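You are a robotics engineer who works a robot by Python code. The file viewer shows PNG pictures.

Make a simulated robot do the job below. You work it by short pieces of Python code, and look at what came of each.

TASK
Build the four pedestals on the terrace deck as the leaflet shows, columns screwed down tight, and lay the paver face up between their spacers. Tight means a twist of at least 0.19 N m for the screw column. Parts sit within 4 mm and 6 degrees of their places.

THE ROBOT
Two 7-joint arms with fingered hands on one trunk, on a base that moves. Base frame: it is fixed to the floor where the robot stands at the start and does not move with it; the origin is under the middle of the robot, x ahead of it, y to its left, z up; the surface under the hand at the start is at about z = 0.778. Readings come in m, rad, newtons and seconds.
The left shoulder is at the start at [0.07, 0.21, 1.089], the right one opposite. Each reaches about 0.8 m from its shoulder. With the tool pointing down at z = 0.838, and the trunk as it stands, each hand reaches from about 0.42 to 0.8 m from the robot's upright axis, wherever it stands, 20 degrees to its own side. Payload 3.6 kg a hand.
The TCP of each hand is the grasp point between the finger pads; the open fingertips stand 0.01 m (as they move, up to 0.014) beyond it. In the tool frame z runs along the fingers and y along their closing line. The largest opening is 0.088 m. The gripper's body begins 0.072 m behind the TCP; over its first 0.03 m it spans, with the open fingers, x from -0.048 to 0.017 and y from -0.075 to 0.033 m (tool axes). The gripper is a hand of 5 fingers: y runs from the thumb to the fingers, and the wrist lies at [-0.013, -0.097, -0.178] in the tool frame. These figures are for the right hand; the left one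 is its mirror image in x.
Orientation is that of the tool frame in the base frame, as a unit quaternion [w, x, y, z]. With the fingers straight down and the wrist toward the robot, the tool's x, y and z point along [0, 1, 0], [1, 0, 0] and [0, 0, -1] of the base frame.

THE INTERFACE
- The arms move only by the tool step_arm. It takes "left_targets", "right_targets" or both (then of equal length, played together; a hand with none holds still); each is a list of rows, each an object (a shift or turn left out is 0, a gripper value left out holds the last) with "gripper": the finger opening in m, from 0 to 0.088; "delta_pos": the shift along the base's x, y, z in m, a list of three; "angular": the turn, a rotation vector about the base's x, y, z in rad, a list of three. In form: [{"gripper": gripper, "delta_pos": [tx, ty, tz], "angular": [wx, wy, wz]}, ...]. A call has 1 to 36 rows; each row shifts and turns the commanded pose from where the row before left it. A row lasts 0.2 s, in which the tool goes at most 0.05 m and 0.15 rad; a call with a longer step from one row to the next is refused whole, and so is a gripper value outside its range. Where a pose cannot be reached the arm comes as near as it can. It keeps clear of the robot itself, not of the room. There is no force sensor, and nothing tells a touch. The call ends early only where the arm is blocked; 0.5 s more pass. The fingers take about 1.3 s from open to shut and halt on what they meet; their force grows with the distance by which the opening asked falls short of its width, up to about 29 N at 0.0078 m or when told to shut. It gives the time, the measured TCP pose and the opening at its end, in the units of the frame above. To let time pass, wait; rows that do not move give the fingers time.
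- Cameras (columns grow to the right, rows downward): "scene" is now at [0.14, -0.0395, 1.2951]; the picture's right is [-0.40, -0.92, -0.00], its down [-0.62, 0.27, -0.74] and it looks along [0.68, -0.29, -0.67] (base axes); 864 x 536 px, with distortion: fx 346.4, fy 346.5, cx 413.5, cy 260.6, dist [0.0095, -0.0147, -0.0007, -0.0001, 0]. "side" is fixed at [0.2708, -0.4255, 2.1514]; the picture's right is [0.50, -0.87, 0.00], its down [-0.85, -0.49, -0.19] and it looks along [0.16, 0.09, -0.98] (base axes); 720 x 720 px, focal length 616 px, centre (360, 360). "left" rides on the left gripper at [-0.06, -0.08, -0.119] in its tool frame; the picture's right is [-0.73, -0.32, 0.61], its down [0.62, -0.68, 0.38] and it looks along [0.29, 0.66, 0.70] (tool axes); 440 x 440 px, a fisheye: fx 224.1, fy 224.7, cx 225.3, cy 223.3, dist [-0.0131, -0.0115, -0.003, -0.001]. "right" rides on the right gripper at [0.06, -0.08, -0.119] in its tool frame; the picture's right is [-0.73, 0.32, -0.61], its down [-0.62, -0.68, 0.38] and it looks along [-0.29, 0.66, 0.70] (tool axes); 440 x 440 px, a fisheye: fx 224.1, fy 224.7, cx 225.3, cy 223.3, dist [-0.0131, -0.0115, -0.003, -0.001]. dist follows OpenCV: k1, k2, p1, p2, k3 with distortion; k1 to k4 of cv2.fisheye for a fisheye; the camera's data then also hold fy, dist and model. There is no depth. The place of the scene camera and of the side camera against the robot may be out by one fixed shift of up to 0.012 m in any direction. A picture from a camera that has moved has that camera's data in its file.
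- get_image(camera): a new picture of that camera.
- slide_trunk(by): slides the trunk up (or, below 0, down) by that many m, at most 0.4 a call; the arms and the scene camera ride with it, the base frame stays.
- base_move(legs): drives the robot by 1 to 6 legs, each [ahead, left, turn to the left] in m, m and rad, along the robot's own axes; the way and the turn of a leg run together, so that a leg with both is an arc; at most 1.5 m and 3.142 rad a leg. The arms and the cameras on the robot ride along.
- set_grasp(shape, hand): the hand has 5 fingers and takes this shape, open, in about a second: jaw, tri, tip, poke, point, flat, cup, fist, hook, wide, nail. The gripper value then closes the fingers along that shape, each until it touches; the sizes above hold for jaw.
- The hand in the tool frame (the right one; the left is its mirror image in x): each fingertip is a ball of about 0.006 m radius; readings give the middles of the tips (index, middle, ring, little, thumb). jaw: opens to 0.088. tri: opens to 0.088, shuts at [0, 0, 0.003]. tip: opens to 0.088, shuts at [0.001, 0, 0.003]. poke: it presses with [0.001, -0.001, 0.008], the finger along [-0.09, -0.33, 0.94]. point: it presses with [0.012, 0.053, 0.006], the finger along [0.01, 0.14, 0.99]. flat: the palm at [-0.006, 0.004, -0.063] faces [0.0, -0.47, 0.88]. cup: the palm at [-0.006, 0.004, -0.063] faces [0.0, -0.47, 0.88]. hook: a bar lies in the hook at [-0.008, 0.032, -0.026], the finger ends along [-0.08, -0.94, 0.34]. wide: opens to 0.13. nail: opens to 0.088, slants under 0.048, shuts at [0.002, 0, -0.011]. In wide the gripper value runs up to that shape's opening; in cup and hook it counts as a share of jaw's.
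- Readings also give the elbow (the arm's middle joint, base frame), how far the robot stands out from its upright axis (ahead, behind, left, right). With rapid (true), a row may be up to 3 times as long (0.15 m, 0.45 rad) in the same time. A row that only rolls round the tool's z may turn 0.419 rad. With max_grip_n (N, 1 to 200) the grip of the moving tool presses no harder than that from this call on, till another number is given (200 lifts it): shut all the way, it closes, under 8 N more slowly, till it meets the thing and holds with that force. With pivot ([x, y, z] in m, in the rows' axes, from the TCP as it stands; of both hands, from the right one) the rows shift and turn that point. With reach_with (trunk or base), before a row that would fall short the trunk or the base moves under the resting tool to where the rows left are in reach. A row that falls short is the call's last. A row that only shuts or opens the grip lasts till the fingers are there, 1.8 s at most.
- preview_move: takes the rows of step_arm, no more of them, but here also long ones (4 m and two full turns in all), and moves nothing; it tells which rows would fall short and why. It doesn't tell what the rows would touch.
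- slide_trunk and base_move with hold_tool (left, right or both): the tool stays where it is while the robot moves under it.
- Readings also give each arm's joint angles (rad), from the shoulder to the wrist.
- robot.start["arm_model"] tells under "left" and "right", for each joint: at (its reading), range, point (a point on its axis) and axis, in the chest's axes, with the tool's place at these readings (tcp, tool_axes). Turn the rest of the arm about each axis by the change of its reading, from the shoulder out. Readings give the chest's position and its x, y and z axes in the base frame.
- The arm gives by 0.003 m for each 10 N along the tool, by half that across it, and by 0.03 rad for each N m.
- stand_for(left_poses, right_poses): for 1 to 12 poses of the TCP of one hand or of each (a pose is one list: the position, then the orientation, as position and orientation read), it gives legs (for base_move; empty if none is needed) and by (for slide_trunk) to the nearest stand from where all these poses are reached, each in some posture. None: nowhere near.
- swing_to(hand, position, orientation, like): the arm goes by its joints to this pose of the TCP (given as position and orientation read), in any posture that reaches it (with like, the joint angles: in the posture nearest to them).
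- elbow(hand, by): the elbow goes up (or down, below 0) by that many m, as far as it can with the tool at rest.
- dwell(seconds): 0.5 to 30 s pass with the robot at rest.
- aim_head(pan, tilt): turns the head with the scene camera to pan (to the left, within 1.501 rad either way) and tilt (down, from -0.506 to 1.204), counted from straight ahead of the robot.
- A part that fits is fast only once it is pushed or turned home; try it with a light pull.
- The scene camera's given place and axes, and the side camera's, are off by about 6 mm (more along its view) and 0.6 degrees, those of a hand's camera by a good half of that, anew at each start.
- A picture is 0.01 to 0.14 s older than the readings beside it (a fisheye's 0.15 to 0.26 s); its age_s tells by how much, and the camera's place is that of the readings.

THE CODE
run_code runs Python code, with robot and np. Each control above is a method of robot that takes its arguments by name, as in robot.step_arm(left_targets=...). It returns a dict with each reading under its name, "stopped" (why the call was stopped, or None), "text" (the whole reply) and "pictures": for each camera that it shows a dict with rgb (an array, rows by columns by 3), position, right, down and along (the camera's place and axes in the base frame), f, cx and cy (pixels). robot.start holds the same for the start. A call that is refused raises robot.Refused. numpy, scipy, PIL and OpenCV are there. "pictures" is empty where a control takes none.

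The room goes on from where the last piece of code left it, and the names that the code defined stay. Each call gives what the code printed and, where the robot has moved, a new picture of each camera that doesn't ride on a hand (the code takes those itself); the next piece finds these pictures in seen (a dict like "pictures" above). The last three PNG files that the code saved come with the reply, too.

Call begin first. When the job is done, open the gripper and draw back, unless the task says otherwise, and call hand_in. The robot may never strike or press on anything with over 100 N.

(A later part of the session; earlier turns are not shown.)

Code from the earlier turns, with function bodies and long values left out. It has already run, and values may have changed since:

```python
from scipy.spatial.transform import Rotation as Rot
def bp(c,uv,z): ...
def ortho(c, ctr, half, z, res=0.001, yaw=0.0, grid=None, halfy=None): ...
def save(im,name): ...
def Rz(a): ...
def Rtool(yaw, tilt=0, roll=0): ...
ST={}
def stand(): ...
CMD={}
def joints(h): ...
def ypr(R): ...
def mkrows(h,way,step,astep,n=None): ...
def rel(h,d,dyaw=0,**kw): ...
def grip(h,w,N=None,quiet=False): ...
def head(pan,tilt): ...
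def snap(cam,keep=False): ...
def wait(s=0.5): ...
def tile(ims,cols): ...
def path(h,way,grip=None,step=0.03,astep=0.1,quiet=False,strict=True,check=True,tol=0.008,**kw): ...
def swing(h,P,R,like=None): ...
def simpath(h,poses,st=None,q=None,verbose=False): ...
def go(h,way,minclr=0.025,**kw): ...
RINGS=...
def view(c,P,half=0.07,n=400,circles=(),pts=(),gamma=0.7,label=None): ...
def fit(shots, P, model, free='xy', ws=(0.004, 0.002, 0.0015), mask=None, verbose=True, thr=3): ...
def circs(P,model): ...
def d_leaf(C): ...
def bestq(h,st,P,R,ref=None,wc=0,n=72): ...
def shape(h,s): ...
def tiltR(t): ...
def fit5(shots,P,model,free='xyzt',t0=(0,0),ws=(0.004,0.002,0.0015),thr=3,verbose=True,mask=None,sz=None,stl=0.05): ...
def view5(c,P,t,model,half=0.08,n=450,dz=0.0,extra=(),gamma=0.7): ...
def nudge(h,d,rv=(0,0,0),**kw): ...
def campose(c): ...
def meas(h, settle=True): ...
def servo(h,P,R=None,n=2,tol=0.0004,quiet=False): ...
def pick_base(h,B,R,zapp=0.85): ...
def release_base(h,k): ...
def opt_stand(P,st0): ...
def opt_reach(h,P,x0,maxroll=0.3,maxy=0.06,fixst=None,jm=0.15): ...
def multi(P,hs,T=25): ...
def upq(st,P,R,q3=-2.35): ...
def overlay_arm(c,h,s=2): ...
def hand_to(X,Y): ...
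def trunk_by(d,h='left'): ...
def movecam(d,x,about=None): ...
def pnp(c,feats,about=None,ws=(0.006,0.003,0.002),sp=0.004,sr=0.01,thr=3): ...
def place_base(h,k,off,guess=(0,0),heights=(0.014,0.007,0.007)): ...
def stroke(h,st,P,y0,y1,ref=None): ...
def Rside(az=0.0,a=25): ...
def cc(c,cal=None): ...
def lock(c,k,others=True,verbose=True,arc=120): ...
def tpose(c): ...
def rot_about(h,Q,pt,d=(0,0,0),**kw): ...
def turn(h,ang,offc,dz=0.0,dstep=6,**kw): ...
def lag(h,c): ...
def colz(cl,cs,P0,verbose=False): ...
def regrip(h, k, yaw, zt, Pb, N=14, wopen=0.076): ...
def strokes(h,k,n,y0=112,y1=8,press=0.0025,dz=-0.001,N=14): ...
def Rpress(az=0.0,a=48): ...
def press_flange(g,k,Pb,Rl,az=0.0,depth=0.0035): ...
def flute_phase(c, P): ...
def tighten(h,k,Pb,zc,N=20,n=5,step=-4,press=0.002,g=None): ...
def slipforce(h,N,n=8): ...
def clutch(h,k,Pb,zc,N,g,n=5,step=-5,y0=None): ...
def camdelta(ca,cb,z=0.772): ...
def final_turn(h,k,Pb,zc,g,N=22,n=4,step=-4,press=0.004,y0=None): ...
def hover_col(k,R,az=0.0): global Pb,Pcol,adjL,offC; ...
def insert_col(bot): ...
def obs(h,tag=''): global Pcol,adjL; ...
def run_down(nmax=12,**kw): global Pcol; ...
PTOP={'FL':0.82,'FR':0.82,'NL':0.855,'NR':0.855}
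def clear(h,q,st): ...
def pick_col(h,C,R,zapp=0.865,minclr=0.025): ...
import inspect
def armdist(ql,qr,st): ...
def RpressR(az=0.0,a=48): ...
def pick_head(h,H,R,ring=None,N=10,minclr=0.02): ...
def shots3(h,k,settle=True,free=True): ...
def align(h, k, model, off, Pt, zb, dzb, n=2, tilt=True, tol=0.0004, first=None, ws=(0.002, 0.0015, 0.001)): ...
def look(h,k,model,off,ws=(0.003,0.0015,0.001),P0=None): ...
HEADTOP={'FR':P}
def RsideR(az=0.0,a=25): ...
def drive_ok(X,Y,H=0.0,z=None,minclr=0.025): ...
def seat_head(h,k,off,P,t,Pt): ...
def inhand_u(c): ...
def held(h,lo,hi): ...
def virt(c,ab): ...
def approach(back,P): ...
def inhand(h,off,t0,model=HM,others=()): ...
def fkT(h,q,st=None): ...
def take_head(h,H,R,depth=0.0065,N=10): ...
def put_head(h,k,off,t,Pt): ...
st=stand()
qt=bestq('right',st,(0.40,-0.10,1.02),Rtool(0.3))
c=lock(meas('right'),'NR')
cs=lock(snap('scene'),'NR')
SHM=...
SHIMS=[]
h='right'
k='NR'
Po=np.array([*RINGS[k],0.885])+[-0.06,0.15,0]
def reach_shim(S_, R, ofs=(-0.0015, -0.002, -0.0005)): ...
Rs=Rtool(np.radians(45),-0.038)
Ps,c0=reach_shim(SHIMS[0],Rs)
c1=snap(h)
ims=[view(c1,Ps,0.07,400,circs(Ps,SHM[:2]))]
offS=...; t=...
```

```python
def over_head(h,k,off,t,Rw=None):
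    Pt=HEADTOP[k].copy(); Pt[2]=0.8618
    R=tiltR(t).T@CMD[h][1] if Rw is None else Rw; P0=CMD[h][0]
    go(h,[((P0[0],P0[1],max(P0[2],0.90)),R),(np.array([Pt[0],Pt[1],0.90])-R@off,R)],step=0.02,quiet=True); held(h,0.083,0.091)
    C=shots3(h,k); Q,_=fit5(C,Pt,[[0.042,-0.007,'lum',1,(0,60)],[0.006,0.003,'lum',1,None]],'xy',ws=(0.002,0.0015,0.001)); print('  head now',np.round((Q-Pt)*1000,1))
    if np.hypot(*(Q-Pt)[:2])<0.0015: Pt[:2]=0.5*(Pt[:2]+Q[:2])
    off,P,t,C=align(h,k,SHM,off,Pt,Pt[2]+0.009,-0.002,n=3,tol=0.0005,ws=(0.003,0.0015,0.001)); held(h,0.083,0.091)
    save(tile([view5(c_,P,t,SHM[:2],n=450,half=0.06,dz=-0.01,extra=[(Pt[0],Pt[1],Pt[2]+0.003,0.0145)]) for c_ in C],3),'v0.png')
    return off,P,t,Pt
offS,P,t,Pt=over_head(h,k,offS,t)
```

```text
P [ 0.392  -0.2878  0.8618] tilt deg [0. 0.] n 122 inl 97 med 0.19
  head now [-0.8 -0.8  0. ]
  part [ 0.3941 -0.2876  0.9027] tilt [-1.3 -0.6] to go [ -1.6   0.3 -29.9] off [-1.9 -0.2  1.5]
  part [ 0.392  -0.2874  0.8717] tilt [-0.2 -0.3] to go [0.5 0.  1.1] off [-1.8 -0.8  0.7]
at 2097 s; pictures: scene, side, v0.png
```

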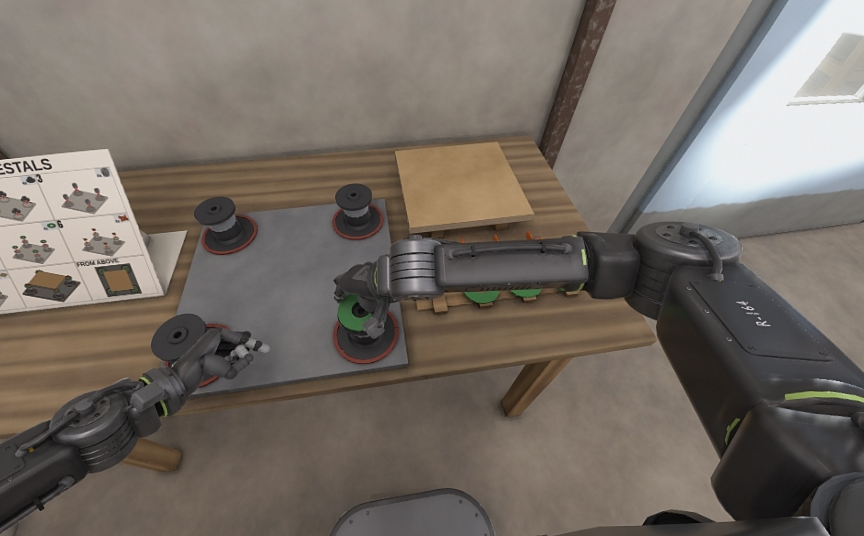

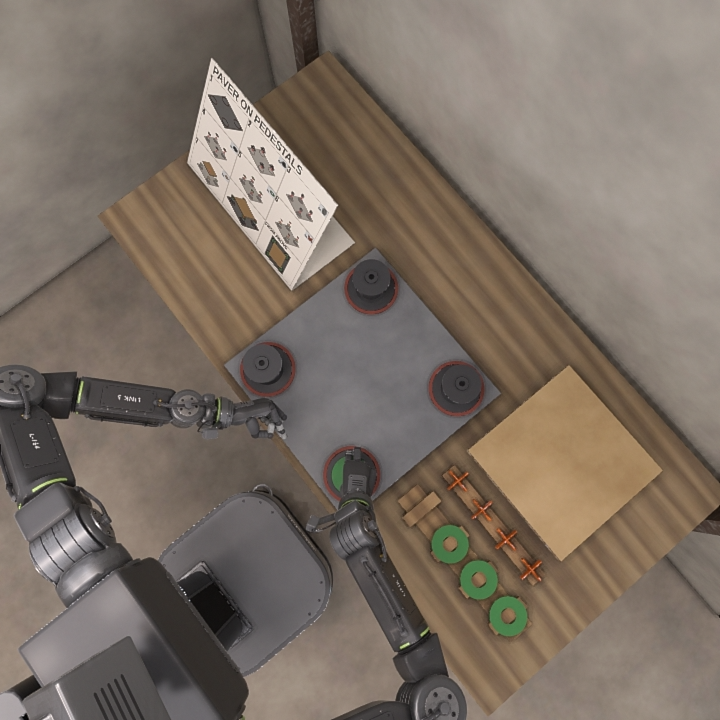

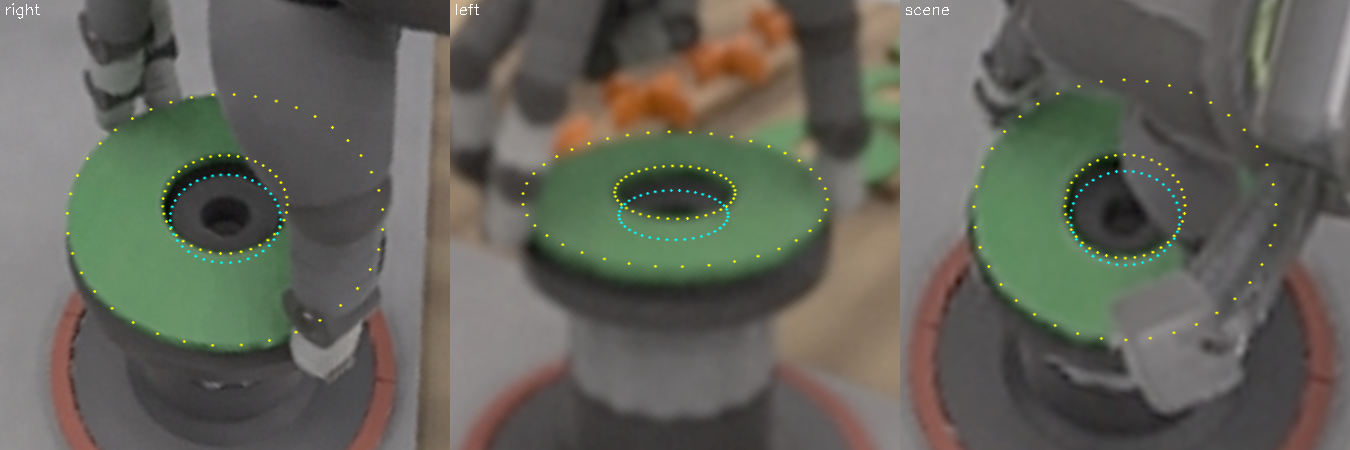

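```python
def drop_shim(h,k,off,P,t,Pt,gap=0.005):
    e=np.array([Pt[0],Pt[1],Pt[2]+0.002+gap])-P
    rel(h,(e[0]*0.6,e[1]*0.6,e[2]),step=0.0015,quiet=True); P,t,C=look(h,k,SHM,off)
    e=Pt[:2]-P[:2]
    if np.hypot(*e)>0.0008: rel(h,(e[0],e[1],0),quiet=True,check=False); P,t,C=look(h,k,SHM,off)
    ims=[view5(C[1],P,t,[],n=400,half=0.06,dz=-0.01)]
    grip(h,0.088,4,quiet=True); wait(); ims.append(view(snap(C[1]['name']),P-[0,0,0.01],0.06,400))
    rel(h,(0,0,0.012),step=0.006,quiet=True); rel(h,(0,0,0.03),step=0.015,quiet=True)
    C=shots3(h,k); P,t=fit5(C,np.array([Pt[0],Pt[1],Pt[2]+0.002]),SHM,ws=(0.003,0.0015,0.001)); SHTOP[k]=P
    save(tile(ims+[np.zeros_like(ims[0])]+[view5(c_,P,t,[],n=400,half=0.06,dz=-0.01) for c_ in C],3),'v.png'); return P,t
SHTOP={}
drop_shim(h,k,offS,P,t,Pt)
```

```text
part [ 0.3923 -0.2868  0.8693] tilt [-0.5 -1.1] off [-1.8 -0.6  1. ] lag [-0.7  0.2  0.8] [-1.2  0.8 -0.5]
  P [ 0.3922 -0.2877  0.8659] tilt deg [ 0.  -1.1] n 325 inl 267 med 0.19
at 2104 s; pictures: scene, side, v.png
```

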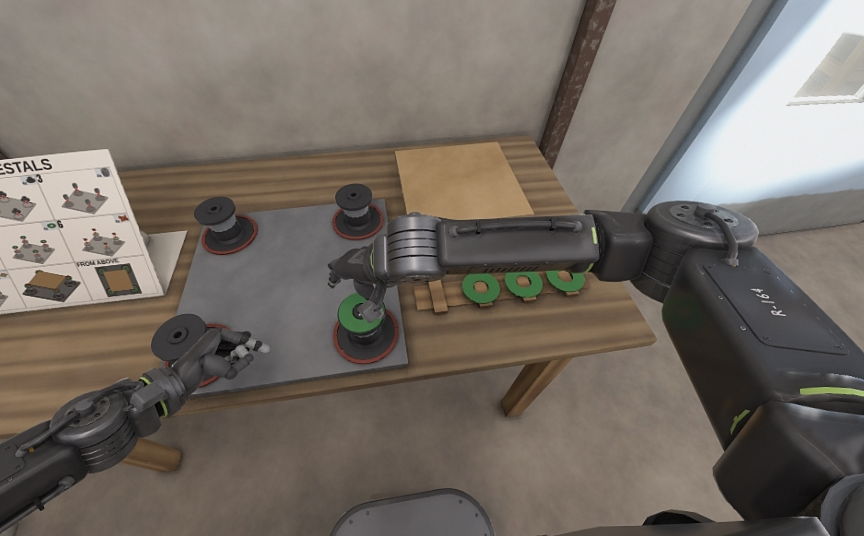

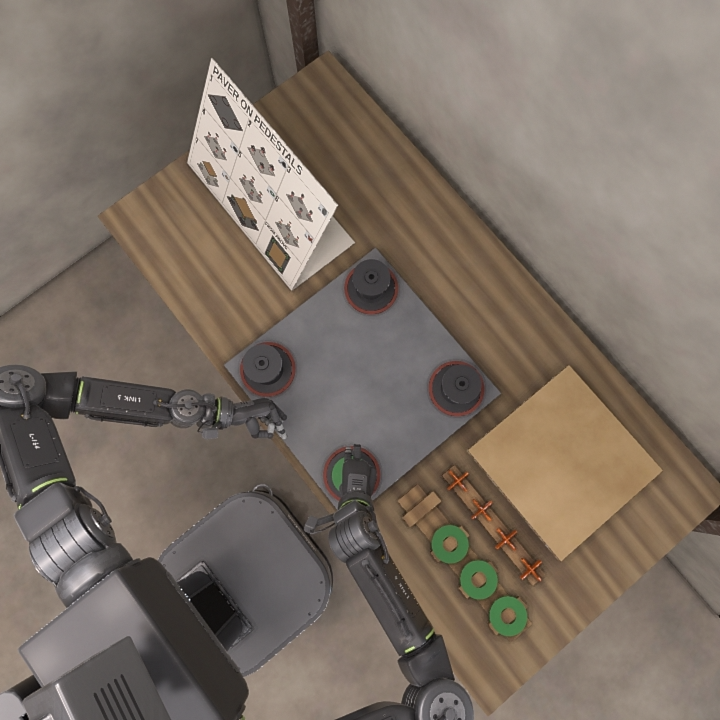

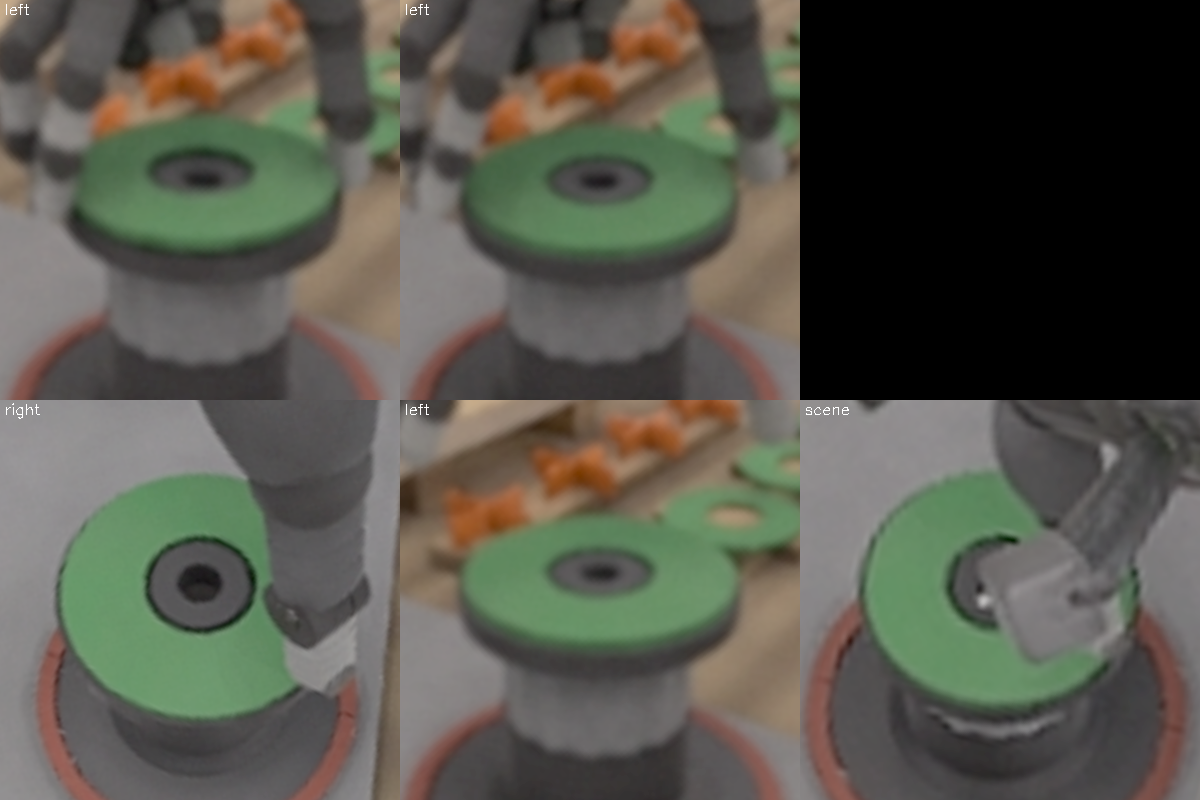

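```python
C=shots3(h,k); P0=SHTOP[k]
Q,M=fit(C,P0,[[0.0397,0,'green',-1,(85,180)],[0.0158,0,'green',1,(0,105)],[0.0397,-0.003,'green',-1,(0,55)]],'xyzrh',ws=(0.002,0.0015,0.001))
Q2,M2=fit(C,P0,[[0.006,0,'lum',1,None]],'xyz',ws=(0.002,0.0015,0.001))
SHM=[[0.0397,0,'green',-1,(80,180)],[0.0158,0,'green',1,(0,105)],[0.0397,round(M[2][1],4),'green',-1,(0,55)]]
print(fit5(C,P0,SHM,ws=(0.0015,0.001)))
save(tile([view(c_,P0,0.05,600) for c_ in C[:2]],2),'v.png')
```

```text
P [ 0.3922 -0.2878  0.8656] n 248 inl 238 med px 0.1 [(np.float64(0.0402), 0), (np.float64(0.0158), np.float64(0.0001)), (np.float64(0.0397), np.float64(-0.0026))]
  P [ 0.3925 -0.2876  0.8649] n 176 inl 128 med px 0.34 
  P [ 0.3922 -0.2877  0.8658] tilt deg [ 0.3 -0.6] n 253 inl 244 med 0.13
(array([ 0.3922, -0.2877,  0.8658]), array([ 0.0057, -0.0096]))
at 2105 s; pictures: scene, side, v.png
```

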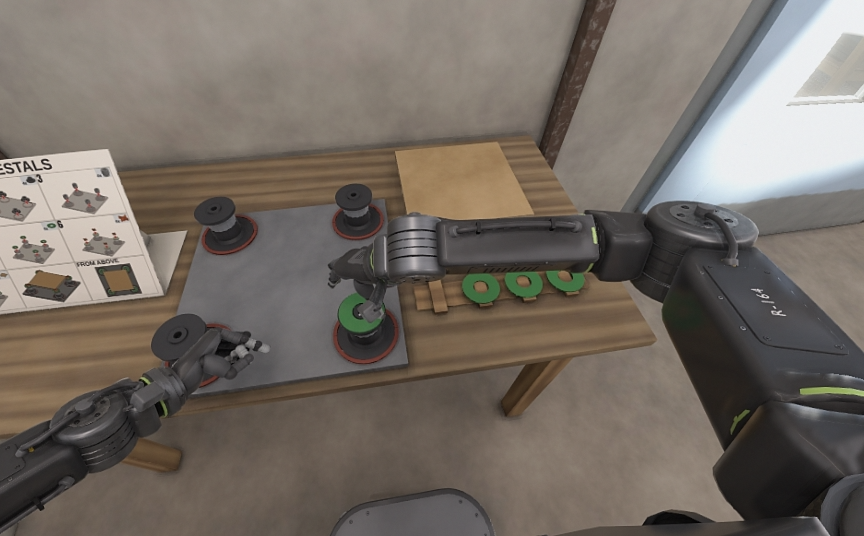

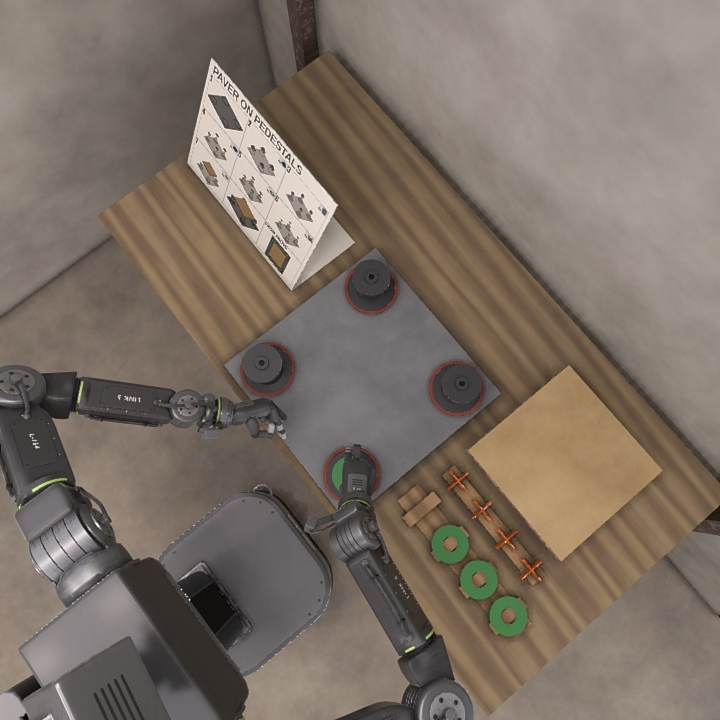

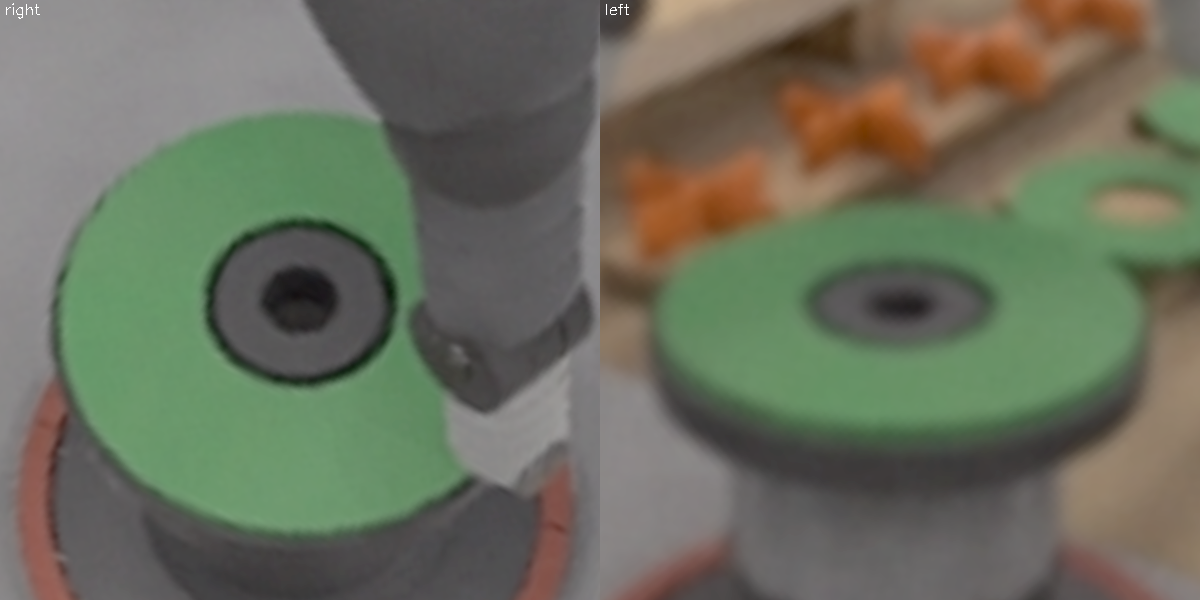

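```python
PTOP['NR']=0.866
src=inspect.getsource(drop_shim).replace("Pt[2]+0.002+gap","Pt[2]+0.003+gap").replace("Pt[2]+0.002]","Pt[2]+0.0035]").replace("gap=0.005","gap=0.004"); exec(src)
def take_shim(S_,R):
    Ps,c0=reach_shim(S_,R,ofs=(-0.0015,-0.002,-0.001))
    grip(h,0.0,4,quiet=True); wait(); c1=snap(h); held(h,0.083,0.091)
    rel(h,(0,0,0.012),step=0.006,quiet=True); wait(); ims=[view(c0,Ps,0.07,400,circs(Ps,SHM[:2]))]
    o=np.array([-0.0015,-0.001,0.0]); t=(0,0)
    for i in range(2):
        o,t,im=inhand(h,o,t,SHM,others=('scene',)); ims.append(im)
        if i<1: P0=CMD[h][0]; path(h,[(P0+[0.01,0,0.015],None),(P0,None),(P0+[0,0.01,0.015],None),(P0,None)],quiet=True); wait(2)
    save(tile(ims,3),'v1.png'); held(h,0.083,0.091)
    assert -0.004<o[2]<0.003 and np.hypot(*t)<0.08
    P0=CMD[h][0]; go(h,[((P0[0],P0[1],0.925),R)],step=0.02,quiet=True); held(h,0.083,0.091)
    return o,t
go('left',[((0.36,-0.10,0.97),Rside(0.0,50))])
go(h,[((0.43,-0.42,0.93),Rs)]); drive_ok(-0.06,-0.42,0.0)
offS,t=take_shim(SHIMS[1],Rs)
go(h,[((0.42,-0.46,0.925),Rs)],step=0.02,quiet=True)
k='NL'; drive_ok(-0.07,0.03,0.0); print(held(h,0.083,0.091))
Po=np.array([*RINGS[k],0.885])+[-0.06,0.15,0]; go('left',[(Po+[0,0,0.05],Rside(0.1,40)),(Po,Rside(0.1,35))])
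offS,P,t,Pt=over_head(h,k,offS,t)
```

```text
L [ 0.3601 -0.1023  0.9697] ypr [ -0.    0.1 -40.2] w 0.0001 err mm [ 0.1 -2.3 -0.3] mrad [-3  2  0] q [ 1.56  1.52 -1.95  2.27  1.16 -0.36  1.14] clr [0.291 0.161 0.194]
R [ 0.4284 -0.4176  0.9306] ypr [44.9 -2.4  0.5] w 0.0871 err mm [-1.6  2.4  0.6] mrad [ 9  3 -2] q [ 1.29  0.9  -1.56  2.01  1.03 -0.82  0.48] clr [0.534 0.199 0.18 ]
drive clearance [0.29  0.161 0.18 ]
stand [-0.057  -0.4195  0.0036  1.2022] odo [-0.2098, -0.3668, -0.366]
  P [ 0.4655 -0.5368  0.777 ] n 91 inl 73 med px 0.28 
  P [ 0.4666 -0.5351  0.7758] n 81 inl 75 med px 0.33 
  P [ 0.4663 -0.5352  0.7762] n 81 inl 70 med px 0.3 
  P [ 0.4651 -0.5359  0.7762] n 75 inl 56 med px 0.34 
  to go [-1.1 -0.4 -2. ] [[0.0074, 0.0485, 0.0026], [-0.0081, 0.0492, 0.0037], [-0.0208, -0.0063, -0.0461], [-0.0288, -0.0071, -0.052], [0.0002, -0.0502, 0.0012]]
  P [ 0.4652 -0.5358  0.7756] n 73 inl 61 med px 0.26 
  rel [-1.6 -0.4 -1.7] [-1.5 -0.3 -1.1]
  in hand [-1.4 -0.8 -0.3] tilt [2.3 1.8] [ 0.0445  0.0435 -0.0046 -0.0451]
  in hand [-1.7 -0.4  0.5] tilt [3.  1.8] [ 0.0445  0.0421 -0.0046 -0.0442]
GRIP CHANGED [[ 0.0068  0.03    0.0028]
 [-0.0069  0.0242  0.0034]
 [-0.0209 -0.0063 -0.0467]
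 [-0.0297 -0.0072 -0.0522]
 [-0.0004 -0.0311  0.0024]]
Traceback (most recent call last):
  File "code167", line 17, in <module>
    offS,t=take_shim(SHIMS[1],Rs)
           ~~~~~~~~~^^^^^^^^^^^^^
  File "code167", line 13, in take_shim
    P0=CMD[h][0]; go(h,[((P0[0],P0[1],0.925),R)],step=0.02,quiet=True); held(h,0.083,0.091)
                                                                        ~~~~^^^^^^^^^^^^^^^
  File "code144", line 3, in held
    if not lo<w<hi: print('GRIP CHANGED',f); raise Halt('grip')
                                             ^^^^^^^^^^^^^^^^^^
Halt: grip
at 2129 s; pictures: scene, side, v1.png
```

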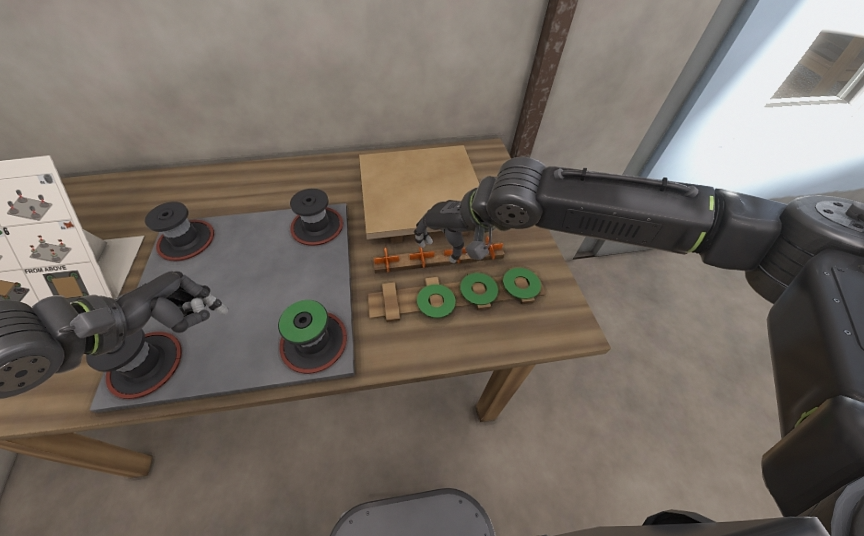

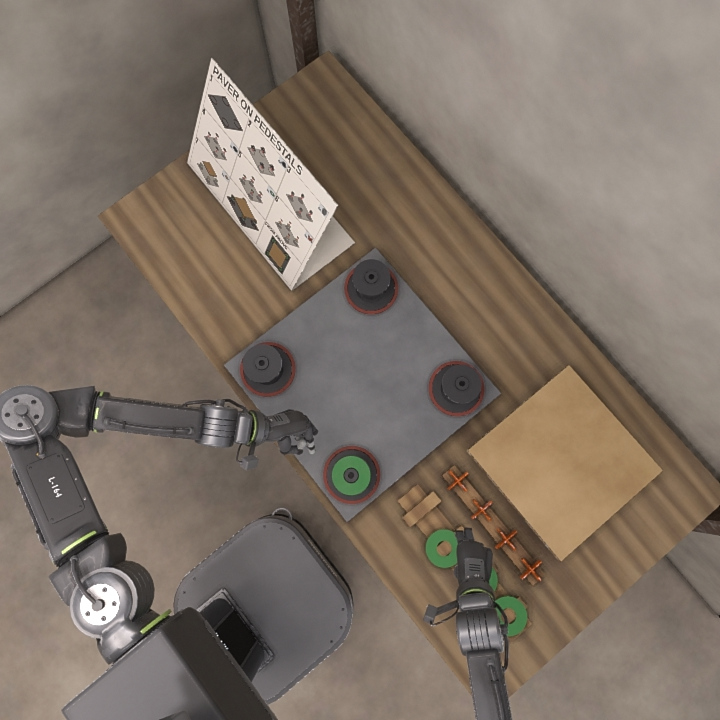

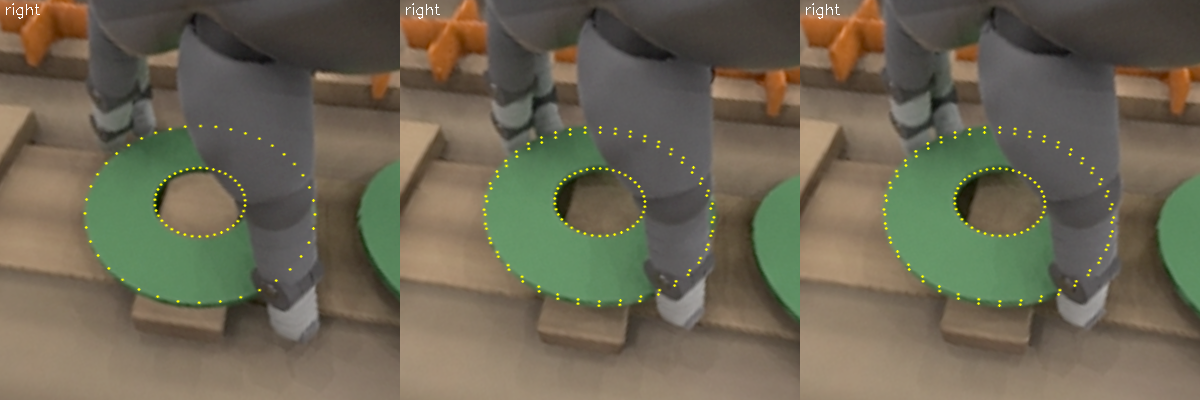

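```python
SHM=[[0.040,0,'green',-1,(80,180)],[0.0158,0,'green',1,(0,105)],[0.040,-0.0026,'green',-1,(0,55)]]
grip(h,0.088,6); go(h,[((0.45,-0.53,0.86),Rs)]); c=lock(meas(h),'NR'); cs=lock(snap('scene'),'NR')
P0=bp(cc(seen_scene:=cs),np.array([[436,301.]]),0.777)[0]; print(P0)
P,_=fit([c,cs],P0,SHM,'xy',ws=(0.008,0.004,0.002)); P,t=fit5([c,cs],P,SHM); SHIMS[1]=P.copy(); SHIMS[1][2]=0.777
for i in (2,3): print(np.round(fit5([c,cs],SHIMS[i],SHM)[0]-SHIMS[i],4))
save(tile([view5(c_,P,t,SHM[:2],n=500,half=0.08) for c_ in (c,cs)],2),'v.png')
```

```text
R [ 0.4655 -0.5353  0.9231] ypr [45.1 -2.3 -0.4] w 0.0803 err mm [-0.  -2.  -1.9] mrad [-3 -7  2] q [ 1.31  0.87 -1.56  1.87  1.14 -0.77  0.33] clr [0.637 0.28  0.175]
R [ 0.4489 -0.5296  0.859 ] ypr [45.1 -2.3 -0.4] w 0.0803 err mm [-1.1  0.4 -1. ] mrad [-3 -7  2] q [ 1.16  0.85 -1.59  1.84  0.96 -0.68  0.4 ] clr [0.629 0.24  0.109]
  lock right [-0.1 -0.5  1.1  4.  -3.4 -2. ] [47, 24, 36, 36, 24]
  lock scene [-0.2  0.2  0.3  0.2 -0.2  0. ] [48, 24, 36, 36, 36]
[ 0.4467 -0.5344  0.777 ]
  P [ 0.4497 -0.5354  0.777 ] n 197 inl 172 med px 0.27 
  P [ 0.4515 -0.5353  0.7737] tilt deg [ 1.3 -0.6] n 196 inl 196 med 0.13
  P [ 0.4667 -0.6315  0.7753] tilt deg [0.2 0.5] n 183 inl 173 med 0.2
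[ 0.0012 -0.0016 -0.0017]
  P [ 0.4664 -0.7257  0.7759] tilt deg [0.9 1. ] n 161 inl 160 med 0.13
[ 0.0005 -0.0009 -0.0011]
at 2139 s; pictures: scene, side, v.png
```

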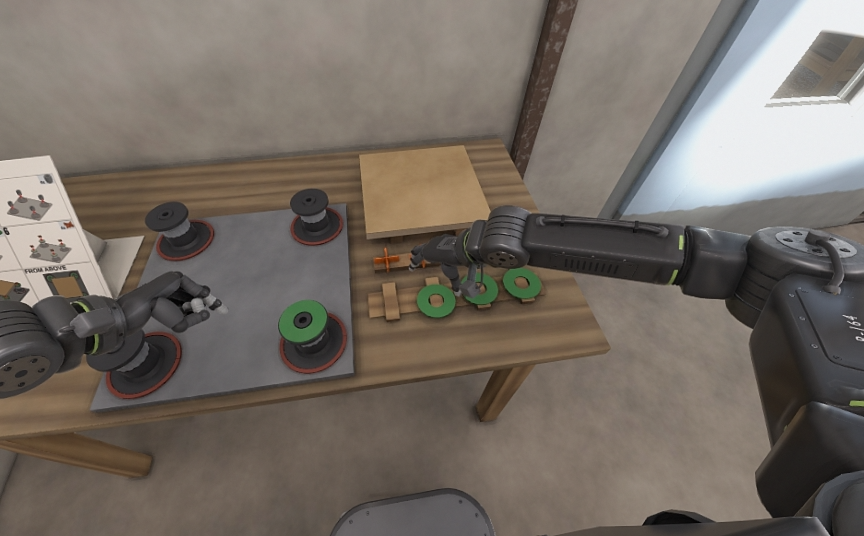

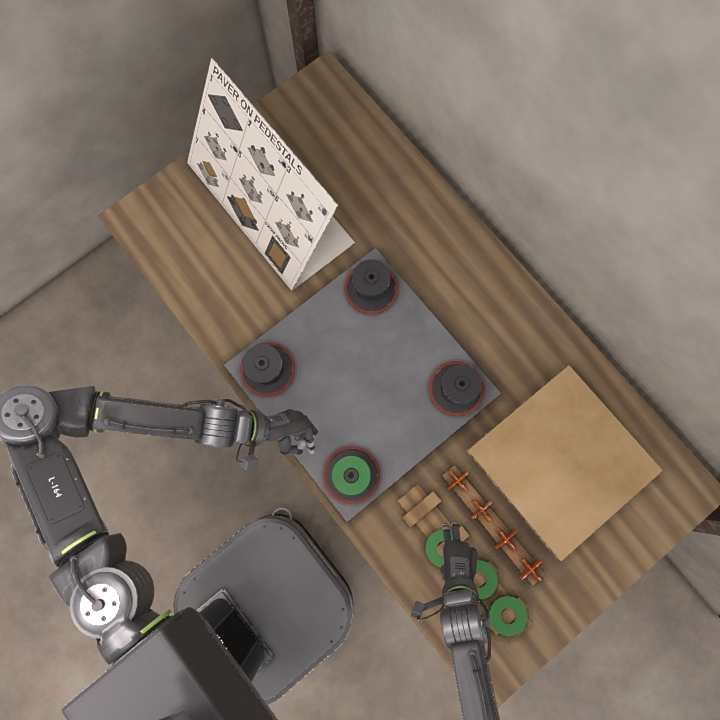

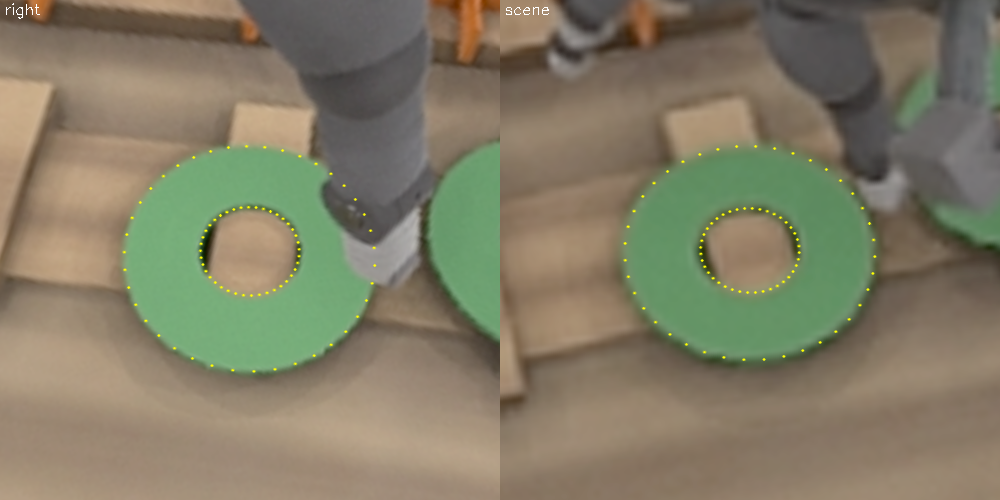

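```python
def smooth(h,way,v=0.12,minclr=0.02,rc=0.03):
    # rounded corners and eased ends
    from scipy.spatial.transform import Slerp
    from scipy.ndimage import gaussian_filter1d
    Ps_=np.array([CMD[h][0]]+[w[0] for w in way],float); Rs_=[CMD[h][1]]+[w[1] for w in way]
    L=np.r_[0,np.cumsum([max(np.linalg.norm(Ps_[i+1]-Ps_[i]),0.25*Rot.from_matrix(Rs_[i+1]@Rs_[i].T).magnitude(),1e-4) for i in range(len(way))])]
    n=int(np.ceil(L[-1]/v/0.2)); s=np.r_[np.zeros(3),np.linspace(0,L[-1],n+1),np.full(3,L[-1])]
    Pp=np.stack([np.interp(s,L,Ps_[:,j]) for j in range(3)],1); ker=np.array([1,2,3,2,1])/9.
    f=lambda x:np.convolve(x,ker,'valid')
    Pp=np.stack([f(Pp[:,j]) for j in range(3)],1)[1:]; ss=np.clip(f(s)[1:],0,L[-1]); Rr=Slerp(L,Rot.from_matrix(np.array(Rs_)))(ss).as_matrix()
    return go(h,list(zip(Pp,Rr)),minclr=minclr,step=0.05,astep=0.15,quiet=True)
def take_shim(S_,R,ofs=(-0.0015,-0.002,-0.0035)):
    o=R@np.array(ofs); S_=np.array([S_[0],S_[1],0.7745]); grip(h,0.088,5,quiet=True)
    go(h,[((S_[0]-o[0],S_[1]-o[1],max(0.83,min(0.92,CMD[h][0][2]))),R),((S_[0]-o[0],S_[1]-o[1],0.83),R)],quiet=True); c=meas(h)
    P,_=fit([c],S_,SHM,'xy',ws=(0.004,0.002,0.0015),verbose=False)
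    go(h,[((P[0]-o[0],P[1]-o[1],0.789),R)],step=0.012,quiet=True); c=meas(h)
    P,_=fit([c],P,SHM,'xyz',ws=(0.003,0.0015))
    go(h,[(P-o+[0,0,0.003],R)],step=0.005,quiet=True); c0=meas(h)
    P,_=fit([c0],P,SHM,'xyz',ws=(0.002,0.0015)); e=P-o-campose(c0)[0]; print('  to go',np.round(e*1000,1))
    rel(h,np.clip(e,-0.004,0.004),step=0.002,quiet=True); wait(); c0=snap(h); Pc,Rc=campose(c0); Q,_=fit([c0],P,SHM,'xyz',ws=(0.002,0.0015)); print('  rel',np.round(Rc.T@(Q-Pc)*1000,1),'lag',*lag(h,c0),ST[h+'_fingertips'])
    if lag(h,c0)[0][2]>1.2: rel(h,(0,0,0.001),quiet=True)
    grip(h,0.0,5,quiet=True); wait(); held(h,0.082,0.091)
    rel(h,(0,0,0.015),step=0.004,quiet=True); wait(); ims=[view(c0,P,0.07,400,circs(P,SHM[:2]))]
    o_,t,im=inhand(h,np.array(ofs),(0,0),SHM); ims.append(im); wait(1.5); o_,t,im=inhand(h,o_,t,SHM); ims.append(im)
    save(tile(ims,3),'v1.png'); return o_,t
go(h,[((0.44,-0.53,0.93),Rs)]); drive_ok(-0.05,-0.20,0.0); k='NL'
Po=np.array([*RINGS[k],0.89])+[-0.06,0.15,0]; go('left',[(Po+[0,0,0.07],Rside(0.1,45)),(Po,Rside(0.1,35))])
Rs=Rtool(np.radians(45),-0.026)
print(simpath(h,mkrows(h,[((0.45,-0.535,0.92),Rs),((0.45,-0.535,0.772),Rs),((0.47,-0.5,0.90),Rs),((0.47,-0.1,0.90),Rs),((0.392,0.018,0.90),Rs),((0.392,0.018,0.868),Rs)],.04,.1)[1]))
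offS,t=take_shim(SHIMS[1],Rs)
```

```text
R [ 0.4414 -0.5322  0.928 ] ypr [44.5 -2.1  0.1] w 0.0803 err mm [ 1.4 -2.2 -2. ] mrad [ 1  3 -9] q [ 1.29  0.92 -1.55  1.98  1.07 -0.81  0.42] clr [0.64  0.278 0.179]
drive clearance [0.219 0.154 0.179]
stand [-0.0496 -0.2008  0.0033  1.2002] odo [-0.119, -0.1682, -0.368]
L [0.3346 0.1708 0.8896] ypr [  5.5  -0.1 -54.7] w 0.0001 err mm [ 1.2  2.  -0.4] mrad [ 5 -1 -4] q [-0.52  0.8   0.47  1.77  1.9  -0.97 -0.09] clr [0.197 0.22  0.1  ]
(array([0.1722, 0.0923, 0.0215]), np.float64(0.27509971859540006), array([ 1.1063, -0.0832, -1.5752,  1.4361,  0.6074, -1.0719,  0.8809]))
  P [ 0.4494 -0.5345  0.7755] n 80 inl 66 med px 0.26 
  P [ 0.4501 -0.5356  0.7766] n 74 inl 55 med px 0.22 
  to go [-0.1 -0.6 -2.4]
  P [ 0.4496 -0.5343  0.7757] n 73 inl 54 med px 0.25 
  rel [-1.4 -1.8 -2.8] lag [0.1 0.7 0.1] [1.  1.6 0.5] [[0.0085, 0.0493, 0.0017], [-0.0073, 0.0497, 0.003], [-0.0209, -0.0063, -0.0467], [-0.0297, -0.0072, -0.0522], [0.0013, -0.0504, 0.001]]
  in hand [-3.7  1.2 -2.1] tilt [ 2.9 -1.3] [ 0.0412  0.0419 -0.0046 -0.0419]
  in hand [-3.8  1.3 -1.6] tilt [ 3.4 -1.1] [ 0.0412  0.0419 -0.0046 -0.0433]
at 2166 s; pictures: scene, side, v1.png
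```

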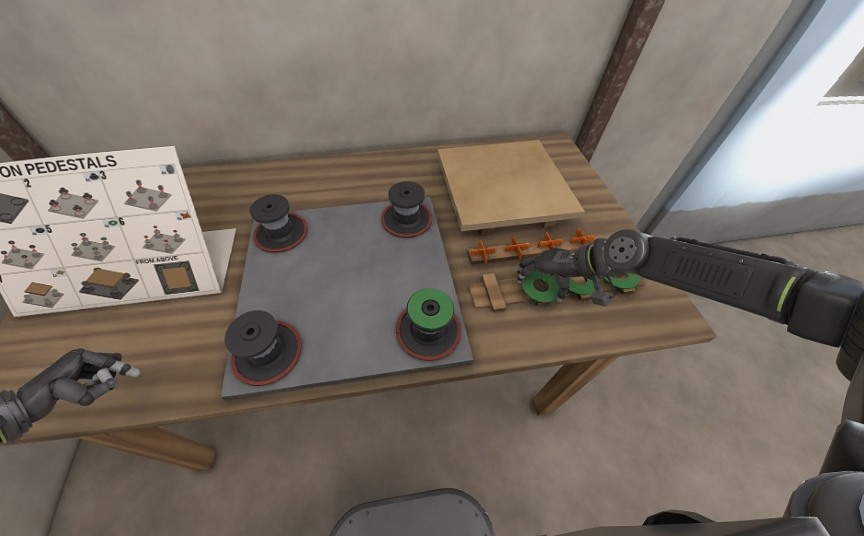

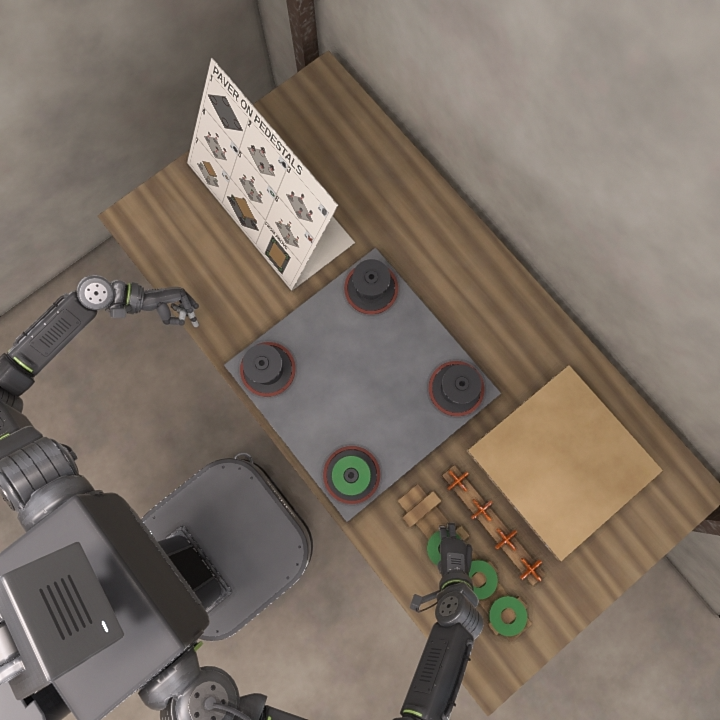

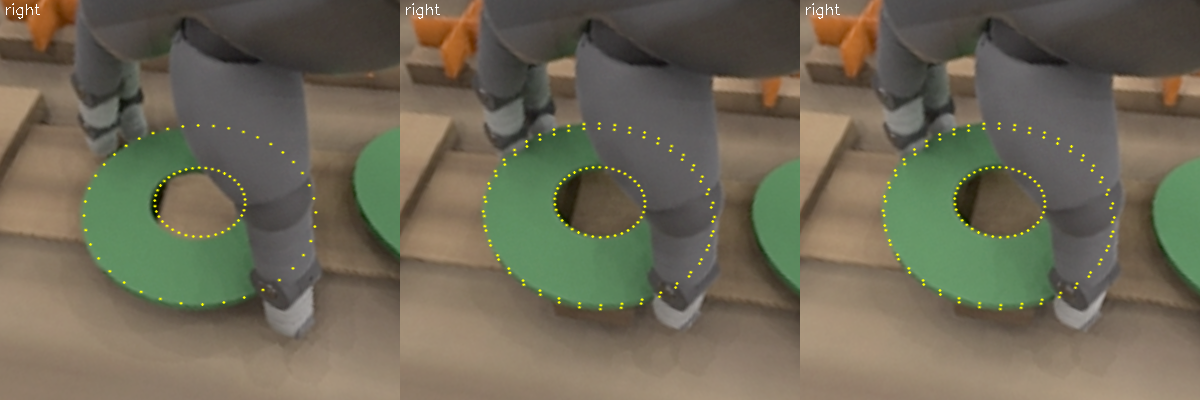

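```python
P0=CMD[h][0].copy(); ims=[]
for i in range(2):
    smooth(h,[(P0+[0,0,0.03],Rs)]); smooth(h,[(P0,Rs)]); wait(); offS,t,im=inhand(h,offS,t,SHM); ims.append(im); print(ST[h+'_fingertips'])
ims.append(view(snap('left'),P0,0.07,400)); save(tile(ims,3),'v.png')
```

```text
in hand [-3.8  1.2 -1.9] tilt [ 3.5 -1. ] [ 0.0412  0.0419 -0.0046 -0.0433]
[[0.0086, 0.0412, 0.0027], [-0.0072, 0.0419, 0.0027], [-0.021, -0.0046, -0.0547], [-0.0305, -0.0039, -0.058], [-0.0001, -0.0433, 0.002]]
  in hand [-4.   1.5 -1.6] tilt [ 3.7 -1.3] [ 0.0412  0.0419 -0.0046 -0.0415]
[[0.0086, 0.0412, 0.0027], [-0.0072, 0.0419, 0.0027], [-0.021, -0.0046, -0.0547], [-0.0305, -0.0039, -0.058], [-0.0003, -0.0415, 0.0027]]
at 2172 s; pictures: scene, side, v.png
```

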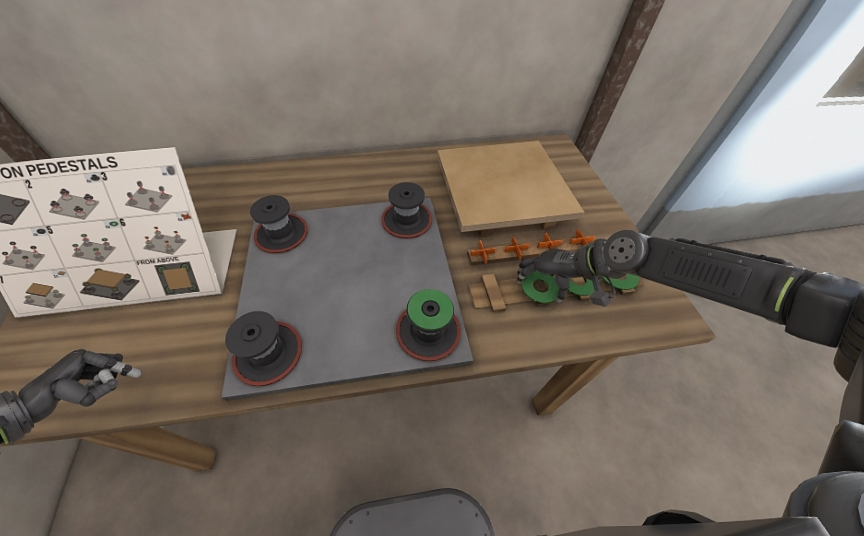

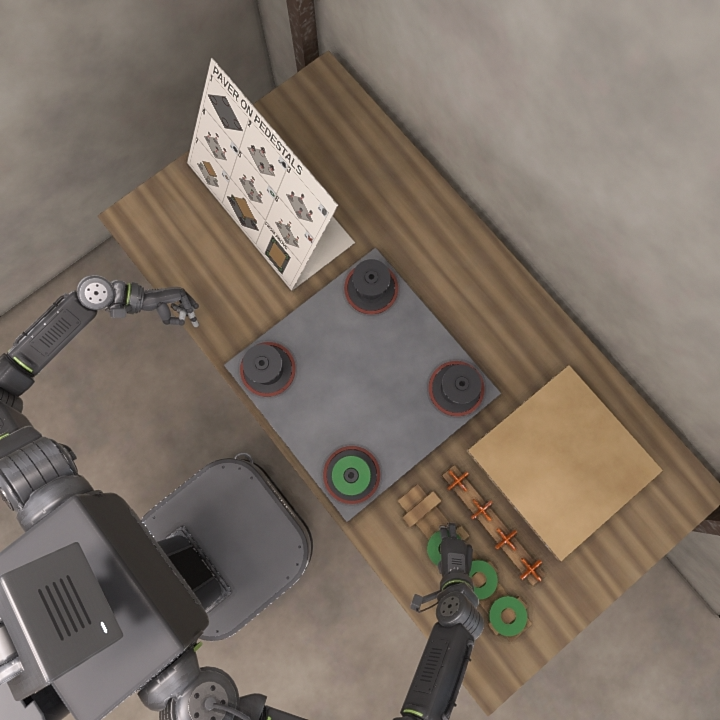

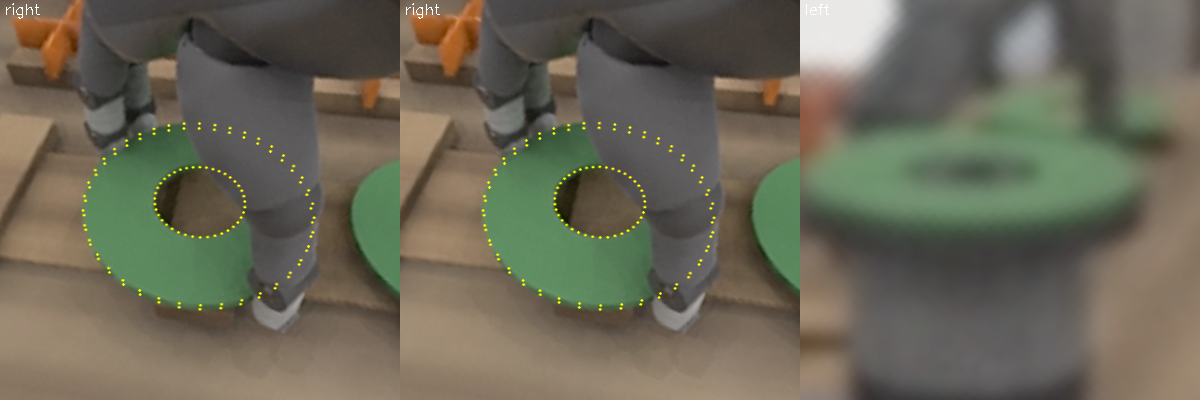

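```python
def over_head(h,k,off,t,via=(),yaw=None):
    Pt=HEADTOP[k].copy(); Pt[2]=0.8618
    R=tiltR(t).T@CMD[h][1]; P0=CMD[h][0]
    R2=R if yaw is None else Rz(np.radians(yaw-ypr(R)[0]))@R
    smooth(h,[((P0[0],P0[1],0.84),CMD[h][1]),((P0[0],P0[1],0.895),R)]+[((v[0],v[1],0.895),R) for v in via]+[(np.array([Pt[0],Pt[1],0.895])-R2@off,R2)]); held(h,0.079,0.091)
    C=shots3(h,k); Q,_=fit5(C,Pt,[[0.042,-0.007,'lum',1,(0,60)],[0.006,0.003,'lum',1,None]],'xy',ws=(0.002,0.0015,0.001)); print('  head now',np.round((Q-Pt)*1000,1))
    if np.hypot(*(Q-Pt)[:2])<0.0015: Pt[:2]=0.5*(Pt[:2]+Q[:2])
    off,P,t,C=align(h,k,SHM,off,Pt,Pt[2]+0.012,-0.003,n=3,tol=0.0006,ws=(0.003,0.0015,0.001)); held(h,0.079,0.091)
    save(tile([view5(c_,P,t,SHM[:2],n=450,half=0.06,dz=-0.01,extra=[(Pt[0],Pt[1],Pt[2]+0.003,0.0145)]) for c_ in C],3),'v0.png')
    return off,P,t,Pt
offS,P,t,Pt=over_head(h,k,offS,t,via=[(0.50,-0.38),(0.49,-0.12)])
```

```text
P [0.3926 0.0175 0.8618] tilt deg [0. 0.] n 124 inl 107 med 0.16
  head now [ 0.4 -0.7  0. ]
  part [0.3937 0.0158 0.8979] tilt [-1.9 -0.7] to go [ -1.3   2.1 -21.1] off [-4.1  0.5 -3.5]
  part [0.3925 0.0161 0.8791] tilt [-1.9 -3.9] to go [-0.3  1.8 -2.3] off [-5.   0.3 -5.7]
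  part [0.3926 0.0171 0.8788] tilt [-0.7 -1.6] to go [-0.3  0.8 -2. ] off [-5.   0.3 -5.9]
  part [0.3934 0.0181 0.8787] tilt [-0.6 -0.8] to go [-1.  -0.2 -1.9] off [-5.1  0.2 -6.2]
at 2185 s; pictures: scene, side, v0.png
```

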